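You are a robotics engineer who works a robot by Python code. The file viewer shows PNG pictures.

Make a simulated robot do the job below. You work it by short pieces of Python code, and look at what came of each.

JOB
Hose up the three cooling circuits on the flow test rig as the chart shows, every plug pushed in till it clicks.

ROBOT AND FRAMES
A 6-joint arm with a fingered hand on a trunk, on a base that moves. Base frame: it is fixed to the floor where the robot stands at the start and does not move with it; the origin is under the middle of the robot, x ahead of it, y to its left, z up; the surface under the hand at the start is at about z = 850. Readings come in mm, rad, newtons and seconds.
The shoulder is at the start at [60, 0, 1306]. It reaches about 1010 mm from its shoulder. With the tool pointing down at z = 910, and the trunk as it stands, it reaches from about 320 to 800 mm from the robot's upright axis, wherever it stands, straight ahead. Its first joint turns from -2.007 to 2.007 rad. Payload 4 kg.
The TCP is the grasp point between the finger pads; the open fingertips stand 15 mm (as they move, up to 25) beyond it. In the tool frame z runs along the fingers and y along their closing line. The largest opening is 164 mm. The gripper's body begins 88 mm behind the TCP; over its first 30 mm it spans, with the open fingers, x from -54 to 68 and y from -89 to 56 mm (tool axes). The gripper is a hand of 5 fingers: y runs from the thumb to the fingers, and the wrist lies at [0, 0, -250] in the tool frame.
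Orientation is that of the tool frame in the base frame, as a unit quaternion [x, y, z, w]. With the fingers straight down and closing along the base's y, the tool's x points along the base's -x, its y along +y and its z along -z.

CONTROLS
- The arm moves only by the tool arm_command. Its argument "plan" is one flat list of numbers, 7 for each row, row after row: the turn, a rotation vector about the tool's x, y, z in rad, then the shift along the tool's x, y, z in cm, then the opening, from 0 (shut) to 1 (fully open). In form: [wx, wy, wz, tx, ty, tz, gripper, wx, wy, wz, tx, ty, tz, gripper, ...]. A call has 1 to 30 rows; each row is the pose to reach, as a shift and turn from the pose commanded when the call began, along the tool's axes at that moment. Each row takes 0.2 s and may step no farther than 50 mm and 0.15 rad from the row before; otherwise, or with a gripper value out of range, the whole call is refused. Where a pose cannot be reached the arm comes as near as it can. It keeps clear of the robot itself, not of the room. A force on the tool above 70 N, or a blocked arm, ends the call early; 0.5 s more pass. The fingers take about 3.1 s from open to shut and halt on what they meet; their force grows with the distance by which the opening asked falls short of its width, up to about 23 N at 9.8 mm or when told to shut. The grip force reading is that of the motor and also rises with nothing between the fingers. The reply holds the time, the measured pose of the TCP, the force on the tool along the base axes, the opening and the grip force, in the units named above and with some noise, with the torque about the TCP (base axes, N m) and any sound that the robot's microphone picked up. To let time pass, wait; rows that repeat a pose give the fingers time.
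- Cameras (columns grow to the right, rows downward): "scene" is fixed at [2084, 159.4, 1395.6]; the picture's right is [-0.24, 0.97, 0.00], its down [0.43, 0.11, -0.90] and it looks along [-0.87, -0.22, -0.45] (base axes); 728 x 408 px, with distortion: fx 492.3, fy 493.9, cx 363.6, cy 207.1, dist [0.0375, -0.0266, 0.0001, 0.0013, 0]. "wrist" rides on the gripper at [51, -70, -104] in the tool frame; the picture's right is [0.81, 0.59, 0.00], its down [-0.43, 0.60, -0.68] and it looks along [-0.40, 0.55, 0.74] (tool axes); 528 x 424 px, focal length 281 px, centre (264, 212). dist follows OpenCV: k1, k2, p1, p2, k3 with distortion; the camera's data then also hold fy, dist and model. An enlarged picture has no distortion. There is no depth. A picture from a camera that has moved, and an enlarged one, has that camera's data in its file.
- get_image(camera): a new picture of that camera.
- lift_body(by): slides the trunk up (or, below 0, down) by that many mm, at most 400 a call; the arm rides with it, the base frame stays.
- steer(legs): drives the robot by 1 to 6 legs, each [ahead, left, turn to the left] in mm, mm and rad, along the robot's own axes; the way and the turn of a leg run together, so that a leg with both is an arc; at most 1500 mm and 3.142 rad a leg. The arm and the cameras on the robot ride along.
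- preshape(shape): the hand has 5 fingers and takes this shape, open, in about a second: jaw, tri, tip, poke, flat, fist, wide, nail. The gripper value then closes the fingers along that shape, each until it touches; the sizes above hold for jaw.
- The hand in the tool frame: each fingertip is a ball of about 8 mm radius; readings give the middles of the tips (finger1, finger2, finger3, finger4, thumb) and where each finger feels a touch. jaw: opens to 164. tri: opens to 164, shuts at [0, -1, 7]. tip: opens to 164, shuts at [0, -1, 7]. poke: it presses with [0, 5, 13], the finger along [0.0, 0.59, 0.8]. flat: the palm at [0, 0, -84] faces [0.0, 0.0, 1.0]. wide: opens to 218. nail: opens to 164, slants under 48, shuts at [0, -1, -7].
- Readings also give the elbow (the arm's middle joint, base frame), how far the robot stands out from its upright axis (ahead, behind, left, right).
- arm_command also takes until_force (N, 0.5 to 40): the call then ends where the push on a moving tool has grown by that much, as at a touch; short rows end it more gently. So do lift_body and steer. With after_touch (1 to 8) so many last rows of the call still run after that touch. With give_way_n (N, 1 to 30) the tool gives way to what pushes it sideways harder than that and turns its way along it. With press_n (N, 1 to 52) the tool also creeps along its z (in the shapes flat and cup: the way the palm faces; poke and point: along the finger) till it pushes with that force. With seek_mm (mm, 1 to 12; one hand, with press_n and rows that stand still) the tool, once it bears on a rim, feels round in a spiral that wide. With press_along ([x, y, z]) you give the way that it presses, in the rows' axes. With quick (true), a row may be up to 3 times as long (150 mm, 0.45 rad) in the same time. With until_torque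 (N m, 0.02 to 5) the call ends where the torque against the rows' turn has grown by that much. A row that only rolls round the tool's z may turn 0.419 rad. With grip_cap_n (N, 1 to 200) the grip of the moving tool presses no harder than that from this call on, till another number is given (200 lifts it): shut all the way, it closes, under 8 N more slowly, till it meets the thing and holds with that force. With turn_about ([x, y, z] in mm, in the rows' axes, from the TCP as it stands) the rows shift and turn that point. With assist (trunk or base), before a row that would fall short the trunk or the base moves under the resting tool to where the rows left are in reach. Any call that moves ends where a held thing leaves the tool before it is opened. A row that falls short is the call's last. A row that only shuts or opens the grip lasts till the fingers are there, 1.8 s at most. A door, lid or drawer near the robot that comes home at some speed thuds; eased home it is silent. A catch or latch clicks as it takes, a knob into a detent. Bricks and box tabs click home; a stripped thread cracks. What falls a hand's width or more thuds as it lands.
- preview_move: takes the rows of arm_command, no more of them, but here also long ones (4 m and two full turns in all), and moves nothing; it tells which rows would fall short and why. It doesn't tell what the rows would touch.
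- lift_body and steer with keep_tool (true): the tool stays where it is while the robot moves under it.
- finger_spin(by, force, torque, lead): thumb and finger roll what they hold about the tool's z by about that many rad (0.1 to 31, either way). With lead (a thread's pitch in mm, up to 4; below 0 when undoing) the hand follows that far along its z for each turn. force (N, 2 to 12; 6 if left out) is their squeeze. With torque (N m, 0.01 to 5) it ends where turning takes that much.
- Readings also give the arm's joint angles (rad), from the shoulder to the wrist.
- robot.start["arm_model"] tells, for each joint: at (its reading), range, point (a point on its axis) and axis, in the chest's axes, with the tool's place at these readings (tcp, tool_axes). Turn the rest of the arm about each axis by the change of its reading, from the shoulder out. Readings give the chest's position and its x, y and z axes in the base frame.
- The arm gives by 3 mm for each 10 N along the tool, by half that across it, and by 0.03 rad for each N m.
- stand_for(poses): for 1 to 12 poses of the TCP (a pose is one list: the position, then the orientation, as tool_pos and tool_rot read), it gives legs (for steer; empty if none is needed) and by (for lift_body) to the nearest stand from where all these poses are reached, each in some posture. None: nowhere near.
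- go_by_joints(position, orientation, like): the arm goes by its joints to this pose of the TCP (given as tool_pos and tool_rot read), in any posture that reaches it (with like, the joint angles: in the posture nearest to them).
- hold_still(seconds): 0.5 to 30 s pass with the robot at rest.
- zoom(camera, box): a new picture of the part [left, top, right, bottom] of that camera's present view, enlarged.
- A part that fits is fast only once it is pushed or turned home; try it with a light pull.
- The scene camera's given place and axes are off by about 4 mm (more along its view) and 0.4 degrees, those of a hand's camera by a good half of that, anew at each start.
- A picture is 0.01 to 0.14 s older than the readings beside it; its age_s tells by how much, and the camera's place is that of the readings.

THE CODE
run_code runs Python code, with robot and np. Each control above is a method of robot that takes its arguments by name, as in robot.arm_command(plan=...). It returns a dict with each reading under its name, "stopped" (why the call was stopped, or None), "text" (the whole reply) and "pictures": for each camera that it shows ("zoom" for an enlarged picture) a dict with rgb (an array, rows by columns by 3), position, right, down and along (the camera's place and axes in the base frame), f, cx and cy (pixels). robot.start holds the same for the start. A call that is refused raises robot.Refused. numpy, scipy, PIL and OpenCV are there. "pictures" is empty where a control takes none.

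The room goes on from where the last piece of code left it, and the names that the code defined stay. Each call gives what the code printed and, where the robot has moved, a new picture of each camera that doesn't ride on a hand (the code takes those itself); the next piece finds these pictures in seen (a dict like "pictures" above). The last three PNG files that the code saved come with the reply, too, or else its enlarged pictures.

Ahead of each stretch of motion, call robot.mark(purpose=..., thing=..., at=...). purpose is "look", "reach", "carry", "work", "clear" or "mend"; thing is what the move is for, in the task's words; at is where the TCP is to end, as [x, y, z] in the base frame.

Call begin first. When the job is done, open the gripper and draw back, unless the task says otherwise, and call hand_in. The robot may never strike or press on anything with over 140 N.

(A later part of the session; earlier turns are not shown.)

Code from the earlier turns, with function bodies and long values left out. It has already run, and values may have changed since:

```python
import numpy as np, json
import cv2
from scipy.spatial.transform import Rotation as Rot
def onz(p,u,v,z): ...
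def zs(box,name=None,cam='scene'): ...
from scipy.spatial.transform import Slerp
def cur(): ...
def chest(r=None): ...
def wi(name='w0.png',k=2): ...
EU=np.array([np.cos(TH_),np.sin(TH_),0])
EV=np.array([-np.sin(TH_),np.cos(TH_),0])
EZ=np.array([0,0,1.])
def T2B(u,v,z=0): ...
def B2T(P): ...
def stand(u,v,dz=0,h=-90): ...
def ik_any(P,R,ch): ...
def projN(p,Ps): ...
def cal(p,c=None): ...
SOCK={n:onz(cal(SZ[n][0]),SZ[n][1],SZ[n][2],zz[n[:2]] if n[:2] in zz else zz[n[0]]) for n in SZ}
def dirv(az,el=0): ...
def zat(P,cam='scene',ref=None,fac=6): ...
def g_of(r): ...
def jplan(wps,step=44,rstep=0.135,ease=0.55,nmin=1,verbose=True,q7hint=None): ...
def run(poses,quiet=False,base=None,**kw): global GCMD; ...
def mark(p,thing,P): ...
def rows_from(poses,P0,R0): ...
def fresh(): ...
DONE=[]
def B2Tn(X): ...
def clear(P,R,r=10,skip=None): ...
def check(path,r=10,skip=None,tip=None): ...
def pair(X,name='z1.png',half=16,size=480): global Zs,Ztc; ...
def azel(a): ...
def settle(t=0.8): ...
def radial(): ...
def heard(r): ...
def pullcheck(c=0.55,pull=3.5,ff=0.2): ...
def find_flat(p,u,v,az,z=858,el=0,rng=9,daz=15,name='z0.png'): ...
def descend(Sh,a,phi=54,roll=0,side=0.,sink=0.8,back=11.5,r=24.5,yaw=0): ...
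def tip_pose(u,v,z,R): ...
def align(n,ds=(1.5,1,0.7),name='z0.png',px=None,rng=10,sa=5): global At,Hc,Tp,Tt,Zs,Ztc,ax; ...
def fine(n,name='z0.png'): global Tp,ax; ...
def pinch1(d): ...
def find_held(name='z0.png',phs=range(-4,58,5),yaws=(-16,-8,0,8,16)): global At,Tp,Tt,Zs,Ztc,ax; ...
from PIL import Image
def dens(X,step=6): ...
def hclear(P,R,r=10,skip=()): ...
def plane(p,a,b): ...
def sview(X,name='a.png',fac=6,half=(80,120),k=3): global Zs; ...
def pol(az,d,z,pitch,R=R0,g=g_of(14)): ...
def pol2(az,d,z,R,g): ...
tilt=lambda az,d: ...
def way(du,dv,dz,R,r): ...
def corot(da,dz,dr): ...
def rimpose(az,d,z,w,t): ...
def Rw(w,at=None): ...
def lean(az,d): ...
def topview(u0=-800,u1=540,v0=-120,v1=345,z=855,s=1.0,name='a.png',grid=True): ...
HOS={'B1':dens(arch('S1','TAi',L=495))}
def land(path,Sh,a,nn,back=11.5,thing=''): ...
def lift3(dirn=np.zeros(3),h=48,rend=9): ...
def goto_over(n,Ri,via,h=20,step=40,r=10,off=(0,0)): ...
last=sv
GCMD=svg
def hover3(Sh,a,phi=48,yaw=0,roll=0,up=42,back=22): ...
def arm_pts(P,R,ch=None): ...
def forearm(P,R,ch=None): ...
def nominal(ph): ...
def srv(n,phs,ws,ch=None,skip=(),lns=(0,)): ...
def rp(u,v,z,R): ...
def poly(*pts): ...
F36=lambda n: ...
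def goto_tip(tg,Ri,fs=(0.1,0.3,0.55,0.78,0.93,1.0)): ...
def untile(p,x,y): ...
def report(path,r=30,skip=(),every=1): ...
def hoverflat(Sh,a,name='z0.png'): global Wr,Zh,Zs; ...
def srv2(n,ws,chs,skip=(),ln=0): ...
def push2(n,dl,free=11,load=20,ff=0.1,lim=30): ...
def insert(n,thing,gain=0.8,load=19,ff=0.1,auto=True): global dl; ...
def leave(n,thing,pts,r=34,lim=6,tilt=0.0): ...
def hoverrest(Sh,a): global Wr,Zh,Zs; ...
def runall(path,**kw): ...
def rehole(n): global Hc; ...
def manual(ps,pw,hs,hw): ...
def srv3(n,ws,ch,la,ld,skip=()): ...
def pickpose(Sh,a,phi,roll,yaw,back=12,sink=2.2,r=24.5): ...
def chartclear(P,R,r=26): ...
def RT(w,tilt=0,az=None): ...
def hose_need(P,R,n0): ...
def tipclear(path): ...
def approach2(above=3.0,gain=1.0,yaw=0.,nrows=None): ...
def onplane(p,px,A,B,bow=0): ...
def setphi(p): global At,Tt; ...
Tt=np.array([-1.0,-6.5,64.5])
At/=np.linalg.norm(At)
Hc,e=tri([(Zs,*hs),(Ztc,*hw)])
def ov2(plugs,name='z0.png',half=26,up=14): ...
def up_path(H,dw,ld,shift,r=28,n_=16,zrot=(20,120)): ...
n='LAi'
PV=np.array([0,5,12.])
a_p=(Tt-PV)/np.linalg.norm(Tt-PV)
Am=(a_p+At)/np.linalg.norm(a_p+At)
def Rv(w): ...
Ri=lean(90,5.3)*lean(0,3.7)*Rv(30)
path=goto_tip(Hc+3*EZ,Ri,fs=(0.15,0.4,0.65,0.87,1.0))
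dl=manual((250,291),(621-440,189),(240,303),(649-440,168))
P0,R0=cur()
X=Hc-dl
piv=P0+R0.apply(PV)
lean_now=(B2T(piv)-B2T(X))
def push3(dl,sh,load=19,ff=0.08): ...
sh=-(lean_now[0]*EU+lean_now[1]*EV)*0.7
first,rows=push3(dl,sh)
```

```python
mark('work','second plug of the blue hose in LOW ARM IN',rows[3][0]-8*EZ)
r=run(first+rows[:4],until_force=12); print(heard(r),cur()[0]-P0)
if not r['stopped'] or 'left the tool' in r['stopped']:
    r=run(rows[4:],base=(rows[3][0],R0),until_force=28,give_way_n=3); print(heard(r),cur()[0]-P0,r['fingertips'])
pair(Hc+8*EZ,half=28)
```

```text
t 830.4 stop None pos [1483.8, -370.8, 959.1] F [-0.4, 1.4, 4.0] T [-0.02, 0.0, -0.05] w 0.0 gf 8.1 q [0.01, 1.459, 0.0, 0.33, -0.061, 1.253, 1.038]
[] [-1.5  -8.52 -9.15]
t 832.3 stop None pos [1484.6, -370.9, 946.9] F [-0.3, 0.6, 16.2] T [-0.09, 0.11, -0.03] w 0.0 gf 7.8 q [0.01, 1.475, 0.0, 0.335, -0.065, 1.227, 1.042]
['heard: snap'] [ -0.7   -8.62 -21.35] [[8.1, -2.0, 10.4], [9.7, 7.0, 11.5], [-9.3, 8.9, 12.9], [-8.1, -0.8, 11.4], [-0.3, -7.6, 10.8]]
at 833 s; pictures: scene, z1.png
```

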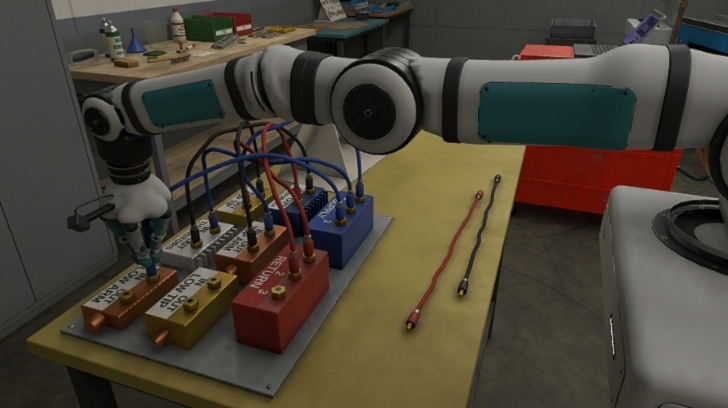

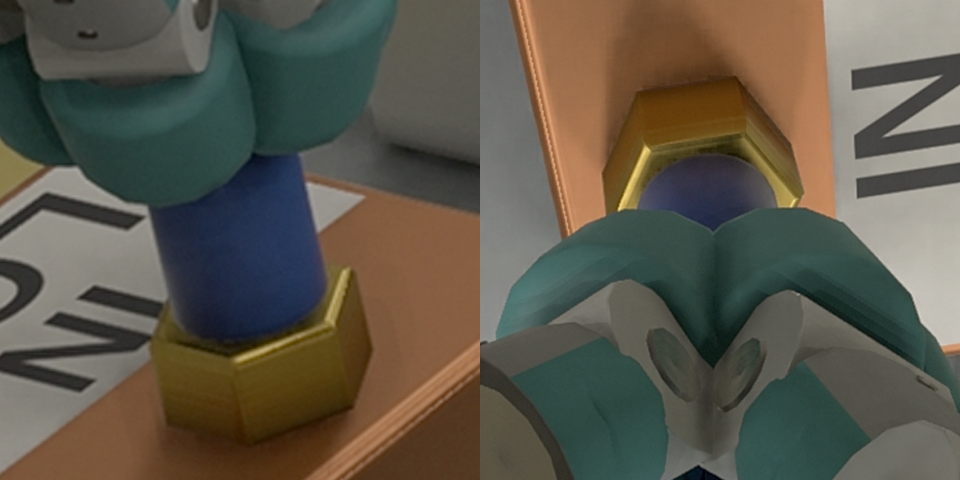

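```python
mark('work','second plug of the blue hose in LOW ARM IN',cur()[0]+5*EZ)
r=pullcheck(c=0.8,pull=5); pair(Hc+8*EZ,half=28)
if r['force'][2]<-2 and not heard(r):
    DONE.append('LAi')
    r=leave(n,'second plug of the blue hose in LOW ARM IN',[(-8,60,10),(-10,50,35)],r=31)
    Wr=cal(wi('a.png')); Z=zs([40,60,420,350],'b.png')
```

```text
t 834.3 stop None pos [1483.8, -371.3, 952.9] F [-0.1, 2.3, -4.9] T [0.0, -0.06, -0.06] w 0.0 gf 8.6 q [0.012, 1.524, 0.0, 0.236, -0.059, 1.288, 1.035]
moved [-0.8 -0.4  6. ] []
min clearance (38, 'LT') at row 8 of 25
w 29 [0.13, 0.24, 0.29, 0.32, 0.33, 0.33, 0.33]
t 841.1 stop None pos [1591.9, -342.5, 997.7] F [0.0, 0.2, -0.3] T [-0.03, -0.02, 0.02] w 45.7 gf 0.1 q [-0.131, 1.143, 0.0, 0.845, -0.082, 1.066, 1.199]
[]
at 841 s; pictures: scene, z1.png, a.png, b.png
```

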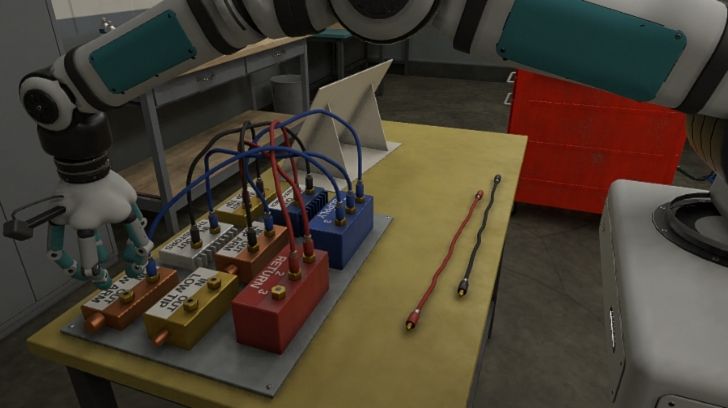

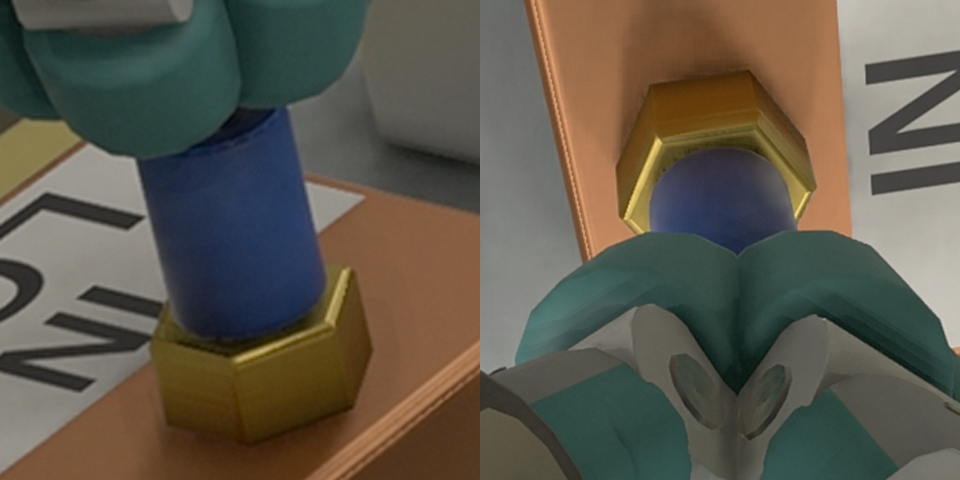

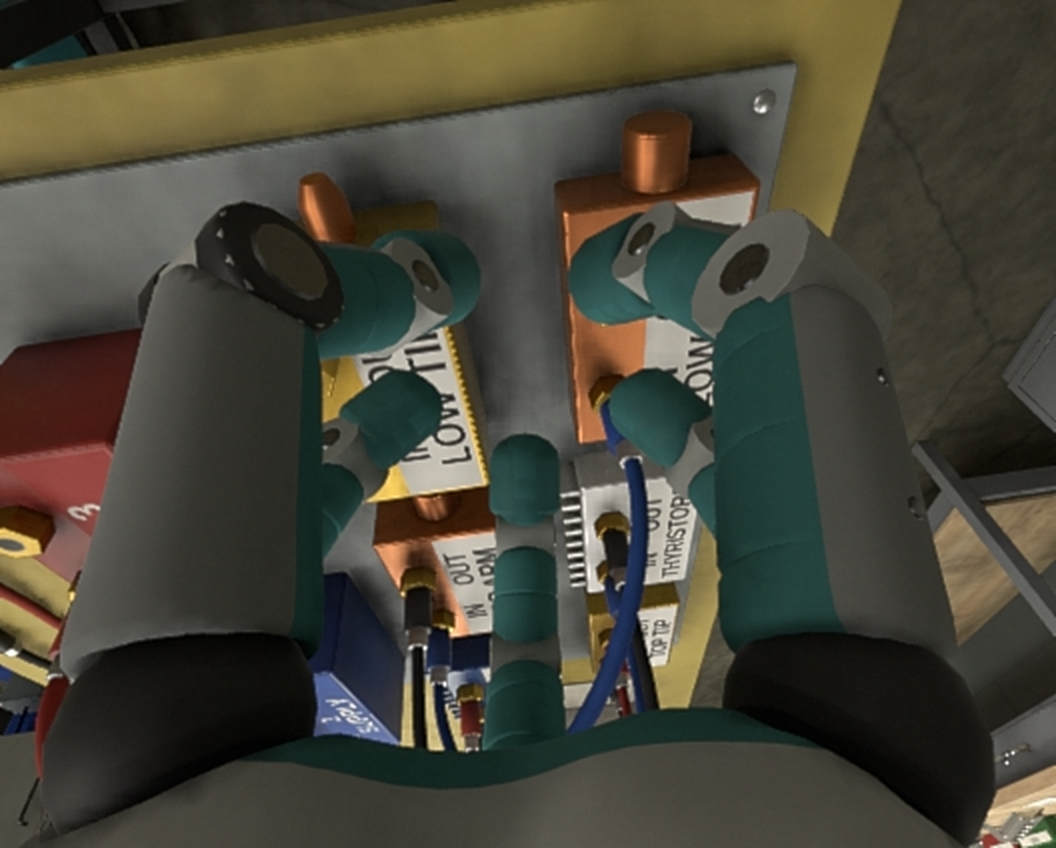

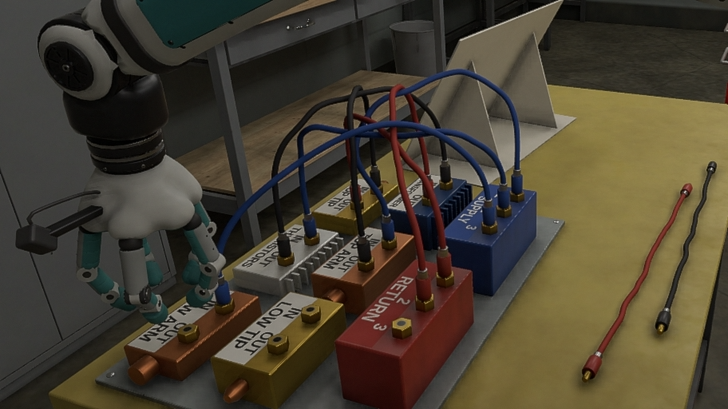

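```python
Zc=cal(Z)
pxs=[(484,185),(462,157),(430,134),(400,125),(360,130),(310,153),(260,195),(228,235)]
pts=[F36('S3')]+[onplane(Zc,q,SOCK['S3'],SOCK['LAi'],0) for q in pxs]+[F36('LAi')]
print(round(np.linalg.norm(np.diff(pts,axis=0),axis=1).sum()),B2Tn(np.array(pts)).round().astype(int).tolist()); HOS['B3']=dens(np.array(pts))
im=Zc['rgb'].copy()
for H in HOS.values():
    for q in projN(Zc,H): cv2.circle(im,(int(q[0]),int(q[1])),1,(0,255,0),-1)
Image.fromarray(im).resize((1456,int(1456*im.shape[0]/im.shape[1]))).save('b.png')
Zs=zat(T2B(160,284,858)); x=find_flat(Zs,150,284,0); Sh,a=T2B(x[0],x[1],858),dirv(x[2])
Ph,Rp=hover3(Sh,a,54,0,0); Pg,Rg=pickpose(Sh,a,54,0,0)
for u0 in (422,380,330,280): print(u0,[(ik_any(P,R,stand(u0,619,-47))[0].round(2).tolist(),round(float(ik_any(P,R,stand(u0,619,-47))[1]),2)) for P,R in ((Ph+30*EZ,Rp),(Pg,Rg))])
for p_ in (15,25):
    setphi(p_); srv3('LTi',(-40,-25,-10,0,15),chest(),90,0)
```

```text
477 [[155, 38, 984], [159, 34, 1005], [177, 12, 1048], [202, -18, 1085], [225, -46, 1101], [255, -83, 1100], [294, -130, 1079], [334, -178, 1034], [361, -212, 987], [375, -228, 934]]
plug shoulder u,v,az,z,el [157.21 284.85  -0.12 858.     0.01] res 0.16 [101]
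422 [([1.0, 0.79, 0.0, 1.83, 0.36, 1.1, 0.31], 0.32), ([0.98, 0.95, 0.0, 1.81, 0.41, 0.97, 0.26], 0.45)]
380 [([0.96, 0.74, 0.0, 1.95, 0.41, 1.03, 0.3], 0.38), ([0.93, 0.9, 0.0, 1.93, 0.47, 0.89, 0.24], 0.52)]
330 [([0.89, 0.68, 0.0, 2.08, 0.47, 0.95, 0.29], 0.46), ([0.86, 0.86, 0.0, 2.05, 0.56, 0.81, 0.2], 0.51)]
280 [([0.81, 0.63, 0.0, 2.2, 0.55, 0.88, 0.28], 0.37), ([0.78, 0.83, 0.0, 2.16, 0.67, 0.74, 0.16], 0.41)]
LTi w -40 0.2 (40, 'LT') [{'B3': (27, 87)}, {}] {} cam [ 426. -213. 1053.]
LTi w -25 0.3 (36, 'LTo*') [{}, {}] {} cam [ 454. -195. 1053.]
LTi w -10 0.41 (33, 'LTo*') [{}, {}] {} cam [ 477. -172. 1053.]
LTi w 0 0.48 (33, 'LTo*') [{}, {}] {} cam [ 488. -153. 1053.]
LTi w 15 0.6 (34, 'LTo*') [{}, {}] {} cam [ 498. -122. 1053.]
LTi w -40 -0.03 (33, 'LTo*') [{'B3': (28, 84)}, {}] {} cam [ 438. -223. 1030.]
LTi w -25 0.14 (27, 'LTo*') [{}, {}] {} cam [ 468. -202. 1030.]
LTi w -10 0.31 (24, 'LTo*') [{}, {}] {} cam [ 492. -174. 1030.]
LTi w 0 0.42 (24, 'LTo*') [{}, {}] {} cam [ 504. -153. 1030.]
LTi w 15 0.59 (25, 'LTo*') [{}, {}] {} cam [ 513. -117. 1030.]
at 841 s; pictures: b.png, z0.png
```

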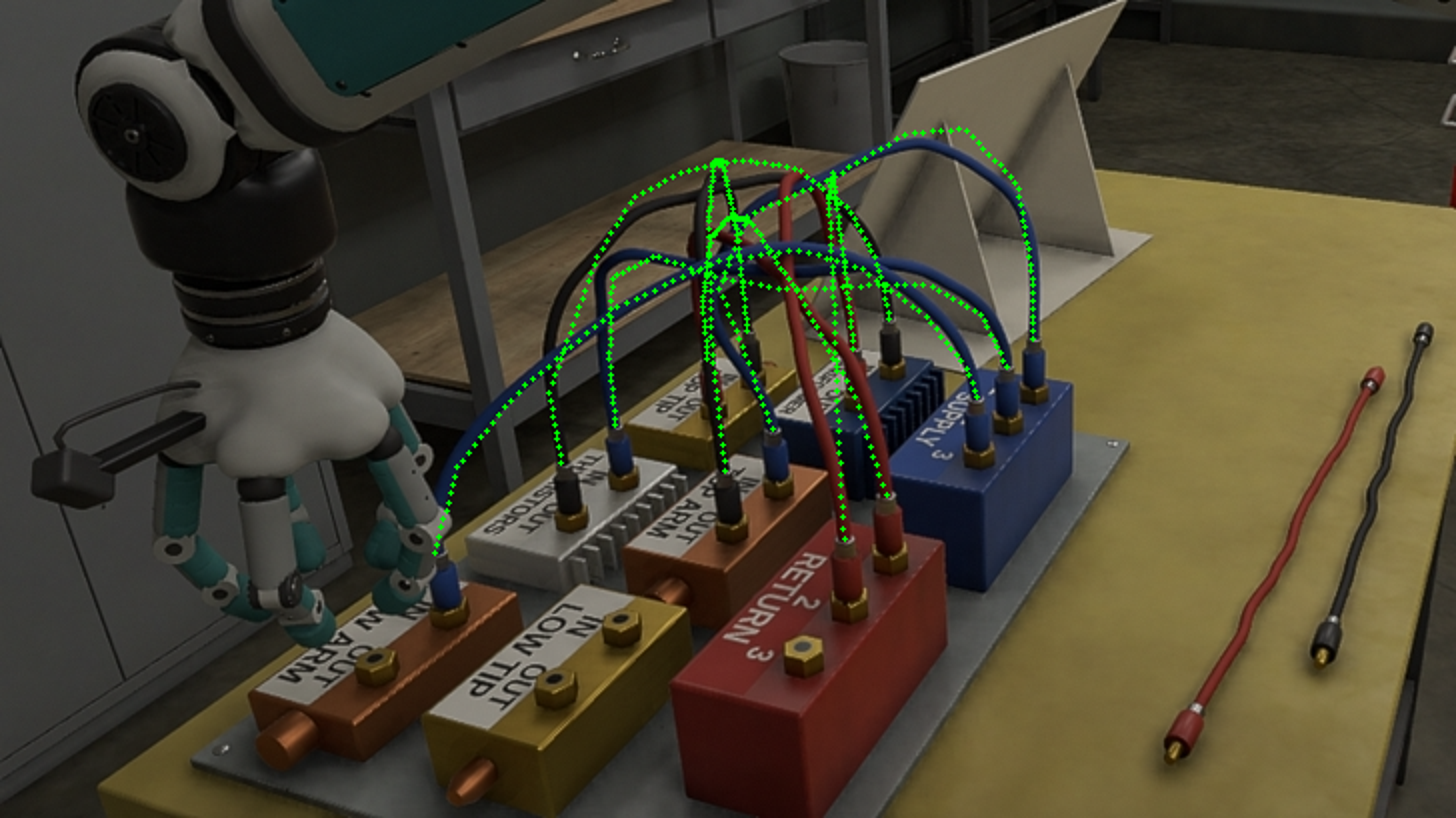

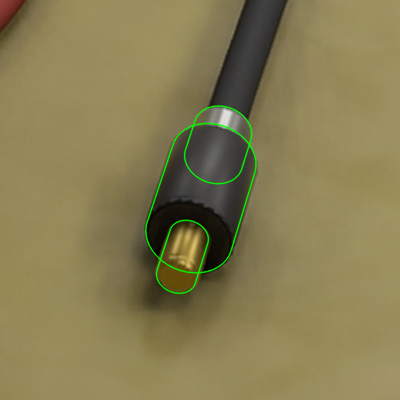

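```python
P0,R0=cur(); sl=Slerp([0,1],Rot.concatenate([R0,Rp])); print([(k,v) for k,v in last.items() if 'stand' in k or 'out' in k])
path=jplan([(T2B(490,-70,1065),sl(0.1),g_of(31)),(T2B(440,120,1075),sl(0.35),g_of(32)),(T2B(260,235,1030),sl(0.75),g_of(32)),(T2B(145,280,965),sl(0.98),g_of(32)),(Ph,Rp,g_of(32))],step=44); check(path); report(path)
hc=min(min(min(v) for v in hclear(P,R,32).values()) for P,R,g in path); txt=robot.preview_move(plan=rows_from(path[:30],*cur()))['text']; print(hc,txt[:200])
if hc>25 and txt.startswith('every'):
    mark('reach','black hose plug',Ph)
    r=run(path); print(heard(r)); Sh,a=hoverflat(Sh,a); print(B2T(Sh),azel(a))
```

```text
[("joints allow a turn about the tool's z of", [1.745, -4.189]), ('stands out', [869.0, 330.0, 308.0, 308.0])]
rows 20 joint margins [0.97 0.59 0.39 2.44 0.33 1.79] q end [0.99 0.87 0.   1.8  0.37 1.05 0.28]
min clearance (37, 'table') at row 20 of 20
{'B1': (184, 178), 'B2': (164, 178), 'Rd1': (97, 184), 'Rd2': (72, 159), 'K2': (176, 322), 'K1': (176, 283), 'B3': (75, 178)} forearm {'B1': 190, 'B2': 245, 'Rd1': 240, 'Rd2': 202, 'K2': 296, 'K1': 280, 'B3': 212, 'chart': 385}
72 every row is in reach
fingertips at the last pose, as now bent (base frame): [[1300.0, 128.0, 917.0], [1274.0, 141.0, 895.0], [1277.0, 178.0, 895.0], [1307.0, 187.0, 916.0], [1321.0, 156.0, 928.0]]
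t 846.2 stop None pos [1289.9, 160.5, 915.2] F [0.7, 0.5, 1.2] T [0.0, 0.01, 0.0] w 47.3 gf 0.0 q [0.984, 0.876, 0.0, 1.803, 0.375, 1.044, 0.272]
[]
plug shoulder u,v,az,z,el [156.11 282.24 360.07 858.    -0.  ] res 0.16 [147]
[156.11 282.24 858.  ] (np.float64(0.06709508732186223), np.float64(0.0))
at 846 s; pictures: scene, a.png, z0.png
```

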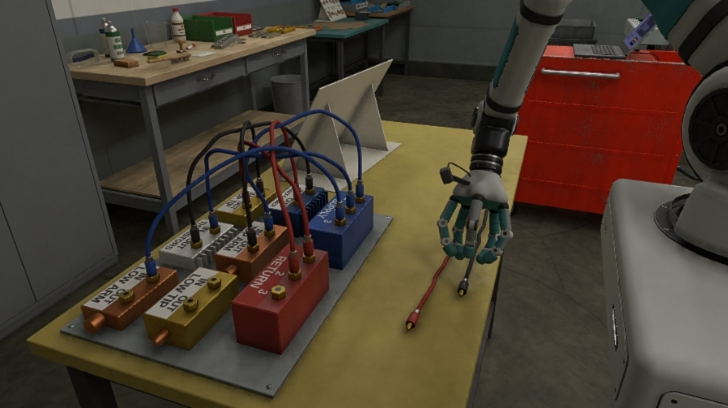

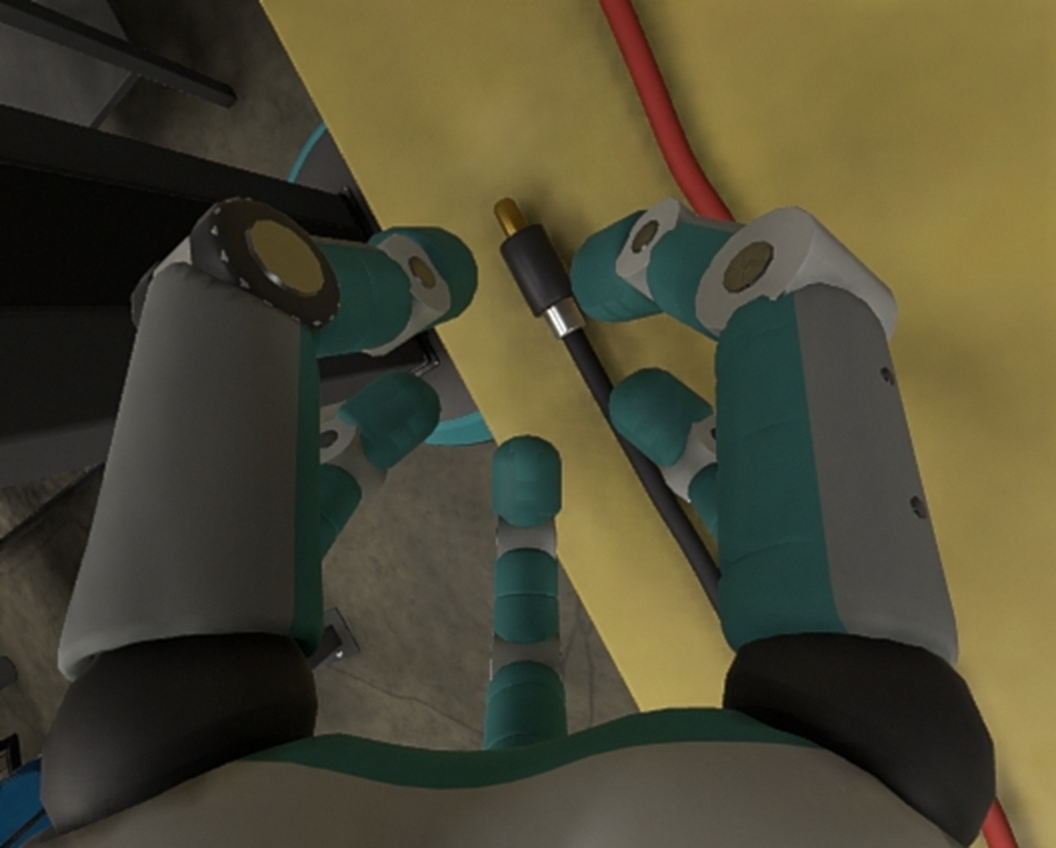

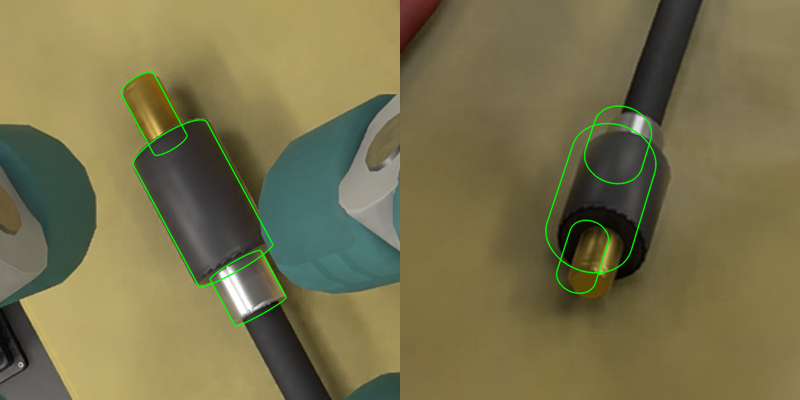

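```python
path,nn=descend(Sh,a,phi=54,sink=0.6,back=13); check(path)
r=land(path,Sh,a,nn,13,'black hose plug')
```

```text
min clearance (-2, 'table') at row 6 of 6
t 847.7 stop None pos [1313.7, 154.4, 874.1] F [-0.6, -1.9, 2.0] T [-0.01, -0.01, 0.0] w 32.0 gf 0.0 q [0.949, 0.949, 0.0, 1.819, 0.412, 0.955, 0.258]
[[22.8, -7.6, 7.0], [13.6, 18.5, 6.9], [-13.6, 19.6, 5.9], [-22.6, -8.6, 7.3], [0.2, -23.8, 7.2]] [None, [14.5, 26.3, 9.9], [-14.2, 27.2, 10.9], None, None] []
tips z 857.0 857.3 ahead 2.6 side 0.3 down 0.8
at 848 s; pictures: scene, z1.png
```

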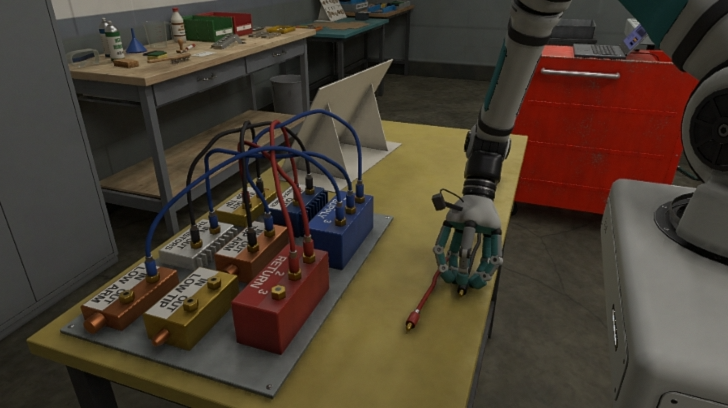

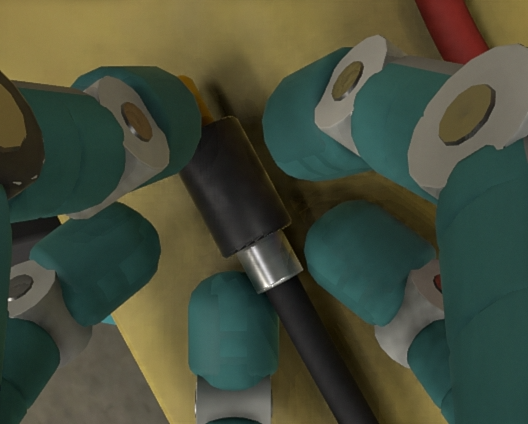

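```python
r=pinch1(nn*2.6-a*4.8)
mark('carry','black hose plug',cur()[0]+55*(EZ+0.15*dirv(0)))
r=lift3(dirv(0)*0.15,h=55,rend=9); settle(3.0); find_held(); print(Tt,At)
```

```text
t 848.8 stop None pos [1309.1, 154.0, 873.2] F [-0.7, -0.6, 1.4] T [0.05, 0.01, 0.05] w 21.9 gf 2.6 q [0.953, 0.962, 0.0, 1.801, 0.407, 0.96, 0.26]
[[18.3, -6.0, 6.5], [11.2, 15.6, 6.1], [-10.9, 14.9, 5.7], [-17.2, -6.0, 7.5], [-0.6, -18.6, 6.5]] [None, [11.3, 21.6, 12.2], [-10.8, 22.0, 12.2], None, None]
t 851.0 stop None pos [1317.1, 153.6, 927.9] F [0.3, -0.1, 0.2] T [0.03, 0.0, -0.03] w 0.3 gf 2.8 q [0.944, 0.813, 0.0, 1.888, 0.398, 1.014, 0.291]
[[8.5, -1.1, 10.8], [8.9, 12.3, 9.3], [-11.9, 13.6, 7.9], [-8.4, 0.3, 11.2], [0.4, -10.0, 9.3]] None
coarse 36 0 3.75 e 1.1
tip [205.11 284.32 891.6 ] axis(uvz) [ 0.94 -0.01 -0.34] res 0.26 [104, 39] | tool: shoulder [-2.19  6.18 21.25] axis [ 0.01 -0.56  0.83] phi 34.2
spacing 20.9 behind shoulder 14.3 axis outside pinch by 1.5 side -0.8
[ -1.81 -15.74  53.51] [ 0.01 -0.56  0.83]
at 852 s; pictures: scene, z0.png
```

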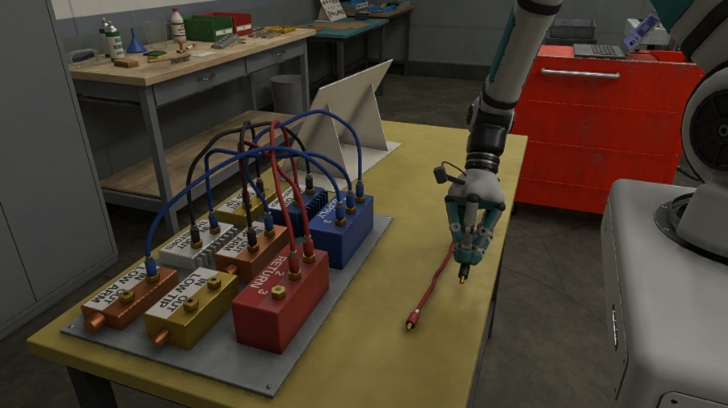

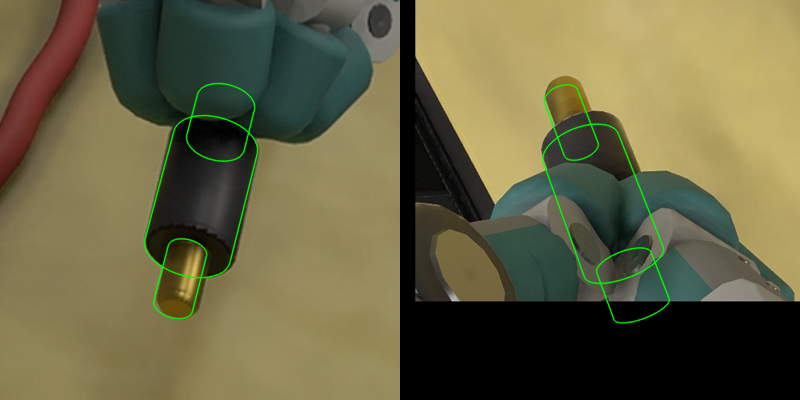

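```python
n='LTi'; t=B2T(SOCK[n]); srv3(n,(-20,-10,0,10,20,30),chest(),90,0)
Ri=Rw(5)
wps=[tip_pose(300,265,1050,RT(-8,62)),tip_pose(430,225,1215,RT(-20,55,-28)),tip_pose(545,150,1225,RT(-25,45,-35)),tip_pose(490,20,1120,RT(-20,28,-45)),tip_pose(395,-80,1000,RT(-3,6,-45)),tip_pose(t[0],t[1],t[2]+20,Ri)]
path=jplan(wps,step=40); check(path); report(path); print(tipclear(path)); print([round(float(ik_any(P,R,chest())[1]),2) for P,R,g in path])
print(robot.preview_move(plan=rows_from(path[:30],*cur()))['text'][:300])
```

```text
LTi w -20 0.0 (20, 'LTo*') [{}, {}] {} cam [ 488. -201. 1008.]
LTi w -10 0.15 (17, 'LTo*') [{}, {}] {} cam [ 504. -180. 1008.]
LTi w 0 0.3 (16, 'LTo*') [{}, {}] {} cam [ 516. -156. 1008.]
LTi w 10 0.44 (17, 'LTo*') [{}, {}] {} cam [ 524. -131. 1008.]
LTi w 20 0.57 (18, 'LTo*') [{}, {}] {} cam [ 528. -104. 1008.]
LTi w 30 0.7 (21, 'LTo*') [{}, {}] {} cam [ 527.  -78. 1008.]
rows 28 joint margins [ 1.01 -0.12  0.19  2.17  0.3   0.64] q end [-0.19  1.01  0.    1.24 -0.69  1.08  2.05]
min clearance (49, 'LTo*') at row 28 of 28
{'B1': (171, 187), 'B2': (168, 182), 'Rd1': (115, 216), 'Rd2': (95, 211), 'K2': (150, 259), 'K1': (112, 253), 'B3': (52, 155)} forearm {'B1': 195, 'B2': 236, 'Rd1': 265, 'Rd2': 233, 'K2': 319, 'K1': 279, 'B3': 215, 'chart': 392}
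[244, 238, 237, 231, 228, 225, 218, 216, 223, 237, 257, 276, 289, 301, 311, 305, 274, 242, 212, 186, 165, 146, 129, 117, 103, 92, 92, 94]
[0.4, 0.4, 0.4, 0.39, 0.35, 0.3, 0.27, 0.25, 0.15, 0.03, -0.07, -0.12, -0.1, -0.06, 0.01, 0.1, 0.21, 0.33, 0.42, 0.42, 0.42, 0.4, 0.36, 0.32, 0.3, 0.31, 0.33, 0.34]
would fall short: row 11, 12, 13, 14, 15, 16 (row 11: joint 2 at its end (1 is at the shoulder); short by 27.0 mm and 0.035 rad; another posture of the arm reaches the last pose; with assist the robot looks for a place from which the rows are in reach)
fingertips at the last pose, as now bent (base
at 852 s; pictures: scene
```

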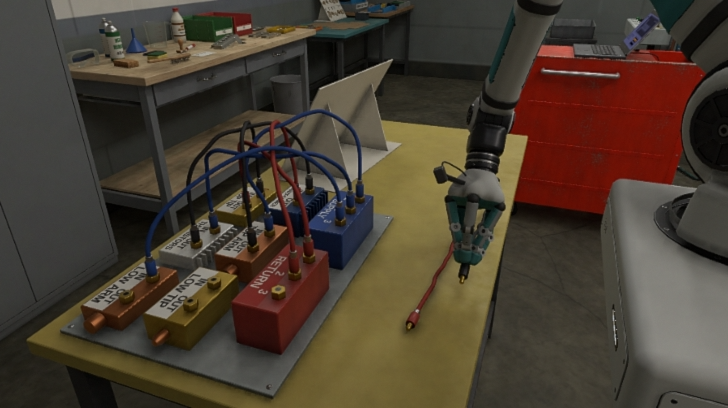

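```python
Ri=Rw(3)
wps=[tip_pose(300,262,1050,RT(-5,64)),tip_pose(435,215,1205,RT(-10,60,-12)),tip_pose(550,140,1220,RT(-15,50,-18)),tip_pose(492,15,1120,RT(-14,30,-35)),tip_pose(395,-80,1000,RT(-3,6,-45)),tip_pose(t[0],t[1],t[2]+20,Ri)]
path=jplan(wps,step=40); check(path); report(path); print([round(float(ik_any(P,R,chest())[1]),2) for P,R,g in path])
print(robot.preview_move(plan=rows_from(path[:30],*cur()))['text'][:300])
```

```text
rows 27 joint margins [1.01 0.09 0.31 2.19 0.2  0.82] q end [-0.19  1.02  0.    1.21 -0.67  1.1   2.06]
min clearance (49, 'LTo*') at row 27 of 27
{'B1': (172, 187), 'B2': (167, 183), 'Rd1': (116, 217), 'Rd2': (96, 211), 'K2': (150, 256), 'K1': (112, 252), 'B3': (51, 152)} forearm {'B1': 195, 'B2': 236, 'Rd1': 261, 'Rd2': 228, 'K2': 312, 'K1': 274, 'B3': 208, 'chart': 392}
[0.4, 0.39, 0.39, 0.37, 0.36, 0.34, 0.32, 0.29, 0.26, 0.18, 0.11, 0.09, 0.11, 0.13, 0.17, 0.24, 0.34, 0.44, 0.46, 0.46, 0.43, 0.38, 0.33, 0.3, 0.3, 0.31, 0.31]
every row is in reach
fingertips at the last pose, as now bent (base frame): [[1501.0, -256.0, 984.0], [1494.0, -257.0, 990.0], [1495.0, -238.0, 991.0], [1501.0, -243.0, 985.0], [1509.0, -250.0, 980.0]]
at 852 s; pictures: scene
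```

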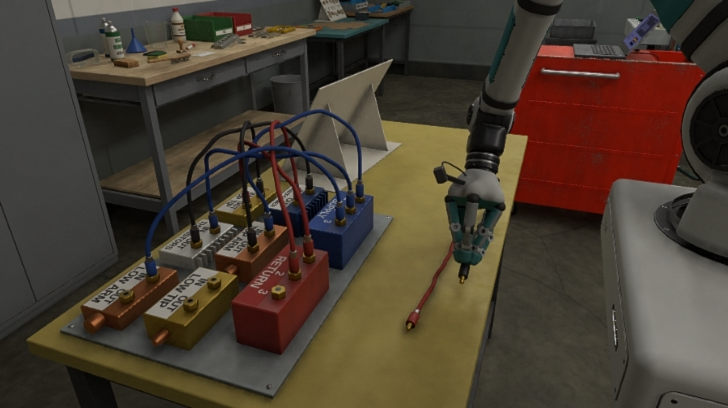

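```python
mark('carry','black hose plug to LOW TIP IN',wps[-1][0])
path=jplan(wps[:3],step=34); r=run(path); print(heard(r),r['fingertips']); settle(1.0); fresh(); Wr=cal(wi('a.png'))
```

```text
rows 19 joint margins [1.01 0.09 0.31 2.39 0.2  1.18] q end [-0.12 -0.12  0.    2.07  0.28  1.08  1.82]
t 856.3 stop None pos [1661.5, -17.3, 1268.2] F [-0.2, 0.7, -0.9] T [0.03, -0.02, 0.0] w 0.3 gf 7.9 q [-0.113, -0.112, 0.0, 2.061, 0.286, 1.077, 1.819]
[] [[7.4, -1.4, 9.8], [7.9, 9.8, 8.6], [-10.3, 9.7, 8.1], [-6.1, 1.7, 9.8], [0.4, -8.0, 9.1]]
at 856 s; pictures: scene, a.png
```

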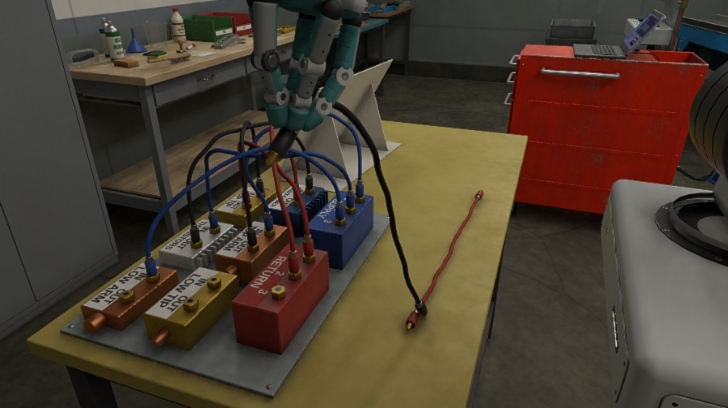

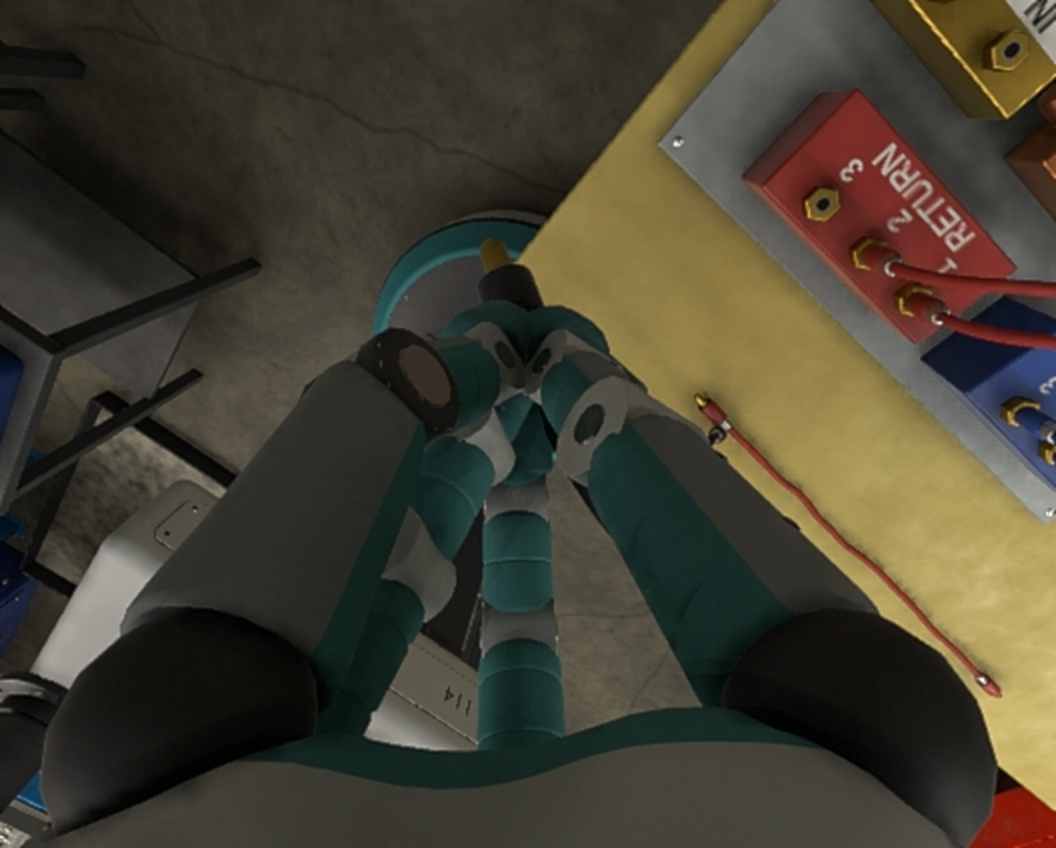

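```python
path=jplan([tip_pose(580,65,1220,RT(-20,45,-25)),tip_pose(500,-15,1125,RT(-16,28,-40)),tip_pose(397,-83,1000,RT(-3,6,-45)),tip_pose(t[0],t[1],t[2]+20,Ri)],step=34); check(path); report(path)
txt=robot.preview_move(plan=rows_from(path[:30],*cur()))['text']; print(txt[:60])
if txt.startswith('every'):
    r=run(path); print(heard(r),r['fingertips']); settle(0.8)
    d=align(n); Z=zs([100,80,480,370],'b.png')
```

```text
rows 16 joint margins [1.71 0.22 0.53 2.19 0.3  0.74] q end [-0.19  1.02  0.    1.21 -0.67  1.1   2.06]
min clearance (49, 'LTo*') at row 16 of 16
{'B1': (172, 310), 'B2': (167, 294), 'Rd1': (116, 261), 'Rd2': (96, 231), 'K2': (150, 256), 'K1': (112, 252), 'B3': (51, 152)} forearm {'B1': 326, 'B2': 307, 'Rd1': 265, 'Rd2': 233, 'K2': 317, 'K1': 278, 'B3': 214, 'chart': 626}
every row is in reach
fingertips at the last pose, as now be
t 860.1 stop None pos [1508.0, -246.0, 994.7] F [-0.3, 0.1, -0.5] T [-0.01, -0.01, 0.0] w 0.3 gf 7.9 q [-0.19, 1.007, 0.0, 1.232, -0.675, 1.105, 2.065]
[] [[7.4, -1.4, 9.8], [7.9, 9.8, 8.6], [-10.3, 9.7, 8.1], [-6.1, 1.7, 9.8], [0.4, -8.0, 9.1]]
coarse 3.31 (-4, 4) 0.08
tip [373.17 -98.4  938.65] axis(uvz) [-0.06 -0.01 -1.  ] res 0.22 [72, 79] | tool: shoulder [-0.47  3.06 22.18] axis [ 0.03 -0.51  0.86] phi 30.7
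spacing 18.2 behind shoulder 15.3 axis outside pinch by 1.3 side 0.3
hole [374.27 -97.93 917.49] vs map [-0.49 -0.21 -0.01] e 0.44 r,score [(5.18, 0.41), (5.12, 0.43)] | hole-tip [  1.1    0.47 -21.16] tilt 3.6
at 860 s; pictures: scene, z0.png, b.png
```

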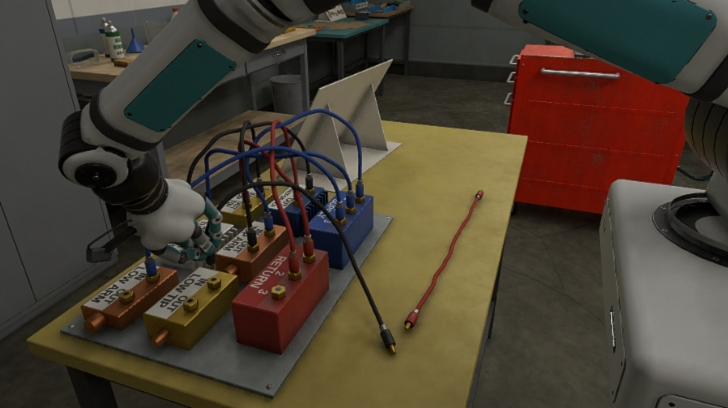

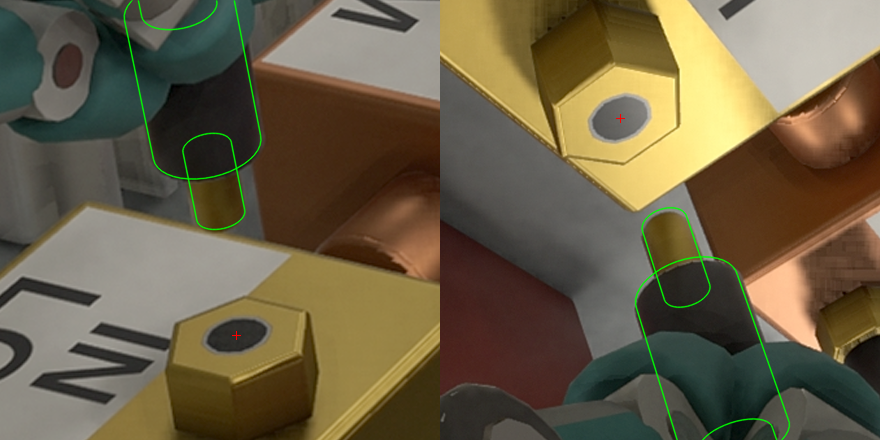

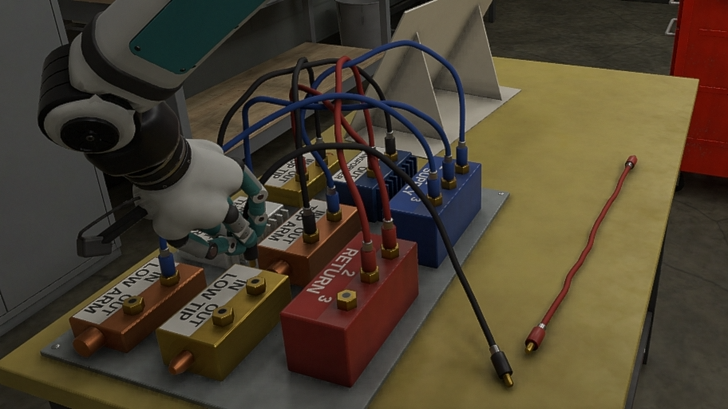

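```python
mark('carry','black hose plug to LOW TIP IN',cur()[0]-18*EZ)
insert(n,'black hose plug in LOW TIP IN',gain=0.8,auto=False)
```

```text
t 861.1 stop None pos [1506.3, -246.0, 976.0] F [0.9, -0.9, 0.0] T [0.0, -0.01, 0.06] w 0.3 gf 7.6 q [-0.173, 1.03, 0.0, 1.222, -0.628, 1.07, 2.03]
tip [374.03 -98.02 919.29] axis(uvz) [-0.02 -0.03 -1.  ] res 0.18 [58, 47] | tool: shoulder [-1.02  3.54 22.72] axis [ 0.05 -0.5   0.87] phi 29.9
hole-tip [ 0.24  0.09 -1.81]
at 861 s; pictures: scene, b.png, z0.png
```

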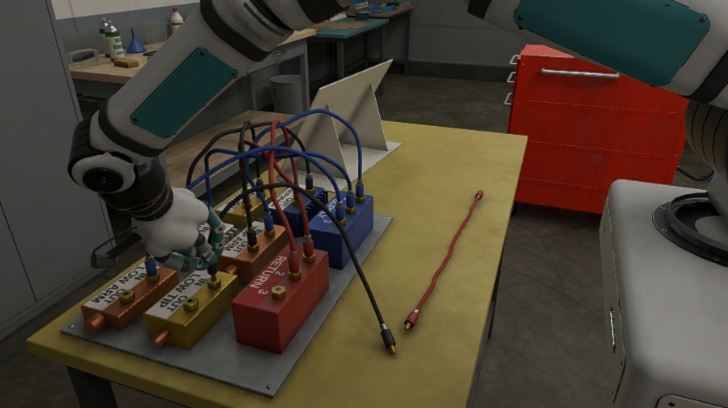

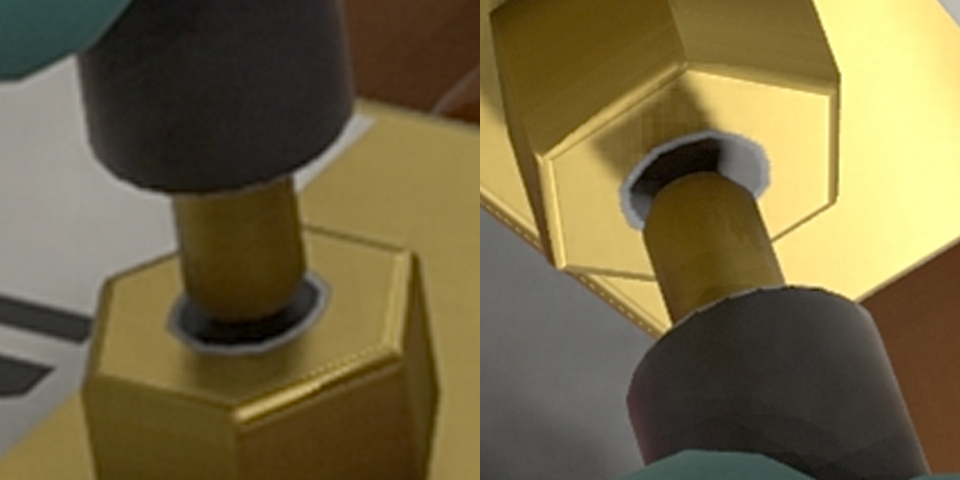

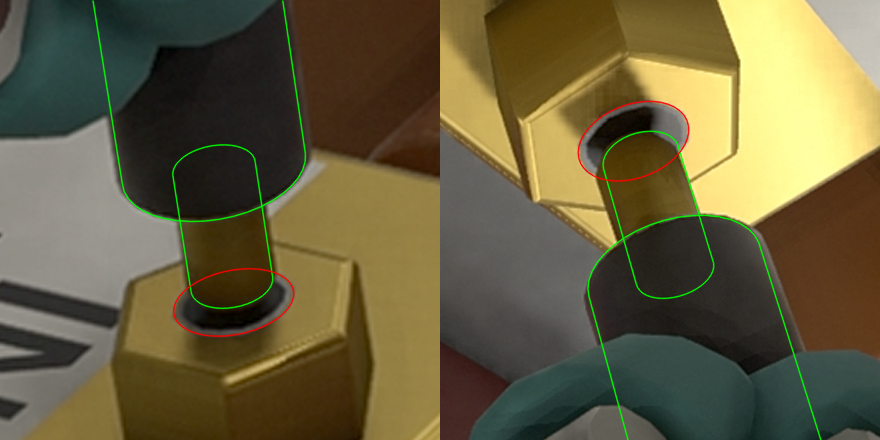

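```python
mark('work','black hose plug in LOW TIP IN',cur()[0]-20*EZ)
r=push2(n,np.zeros(3),free=11,load=20,ff=0.1)
if 'snap' in r['text']:
    mark('work','black hose plug in LOW TIP IN',cur()[0]+5*EZ)
    r=pullcheck(c=0.72,pull=5); pair(Hc+8*EZ,half=28)
    P0,R0=cur()
    for d_,z in ((0,0),(30,15),(70,40),(110,70)):
        P=P0+dirv(10)*d_+z*EZ; print(d_,hclear(P,R0,30),clear(P,R0,30,n),round(float(ik_any(P,R0,chest())[1]),2))
```

```text
t 863.9 stop None pos [1509.1, -247.2, 957.9] F [3.2, 0.1, 24.1] T [0.11, 0.23, 0.02] w 0.3 gf 4.9 q [-0.178, 1.075, 0.0, 1.196, -0.644, 1.056, 2.056]
HEARD ['heard: snap'] moved [  2.01  -1.33 -17.88] [[7.0, 1.4, 10.2], [7.9, 11.1, 10.0], [-10.3, 10.2, 7.6], [-6.2, 2.8, 10.6], [-0.4, -6.7, 9.4]]
t 865.2 stop None pos [1506.5, -248.4, 963.8] F [0.6, 1.7, -8.7] T [-0.01, -0.16, 0.0] w 0.3 gf 7.5 q [-0.173, 1.056, 0.0, 1.206, -0.634, 1.063, 2.039]
moved [-2.6 -1.2  5.9] []
0 {'B1': (158, 302), 'B2': (162, 290), 'Rd1': (107, 257), 'Rd2': (89, 225), 'K2': (132, 247), 'K1': (99, 244), 'B3': (40, 142)} (17, 'LTo*') 0.35
30 {'B1': (190, 333), 'B2': (188, 318), 'Rd1': (127, 280), 'Rd2': (100, 245), 'K2': (159, 279), 'K1': (131, 275), 'B3': (65, 174)} (31, 'LTo*') 0.31
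70 {'B1': (231, 374), 'B2': (222, 358), 'Rd1': (156, 314), 'Rd2': (122, 277), 'K2': (199, 322), 'K1': (173, 316), 'B3': (100, 218)} (65, 'LTo*') 0.25
110 {'B1': (275, 418), 'B2': (259, 398), 'Rd1': (192, 352), 'Rd2': (153, 313), 'K2': (243, 368), 'K1': (215, 359), 'B3': (141, 265)} (107, 'R') 0.18
at 866 s; pictures: scene, z1.png
```

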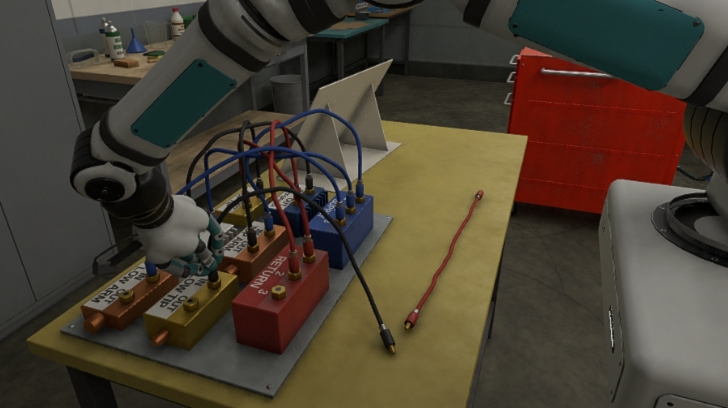

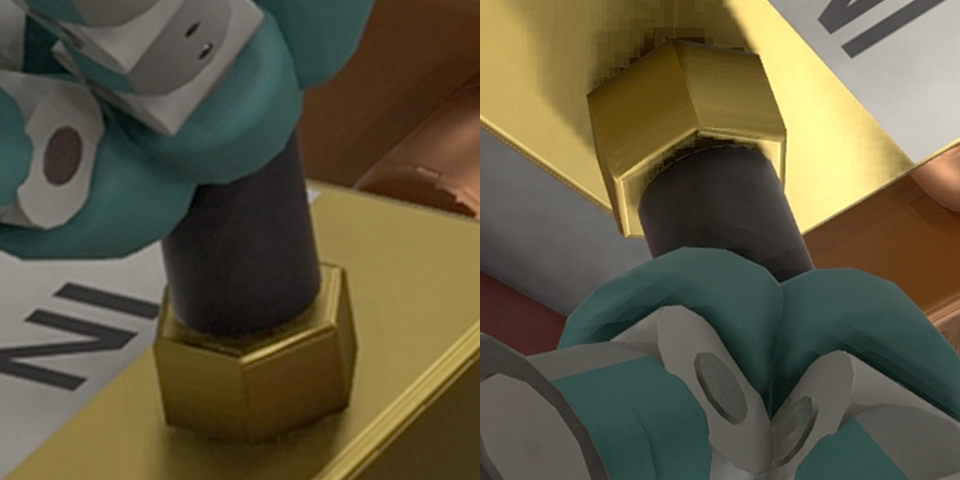

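```python
DONE.append('LTi')
r=leave(n,'black hose plug in LOW TIP IN',[(0,55,22),(8,55,38)],r=30)
Wr=cal(wi('a.png')); Z=zs([100,80,480,370],'b.png')
Zc=cal(Z); X=onz(Zc,503,370,868); t=B2T(X); print(t); Zs=zat(X); Image.fromarray(Zs['rgb']).save('z1.png')
```

```text
min clearance (17, 'LTo*') at row 1 of 26
w 3 [0.34, 0.32, 0.29, 0.27, 0.25, 0.22, 0.19]
t 873.7 stop None pos [1617.1, -244.5, 1022.7] F [0.1, -0.1, 0.6] T [0.03, -0.02, 0.0] w 43.6 gf 0.1 q [-0.339, 0.988, 0.0, 1.169, -0.562, 1.225, 2.094]
[]
[364.36 204.6  868.  ]
at 874 s; pictures: scene, a.png, b.png, z1.png
```

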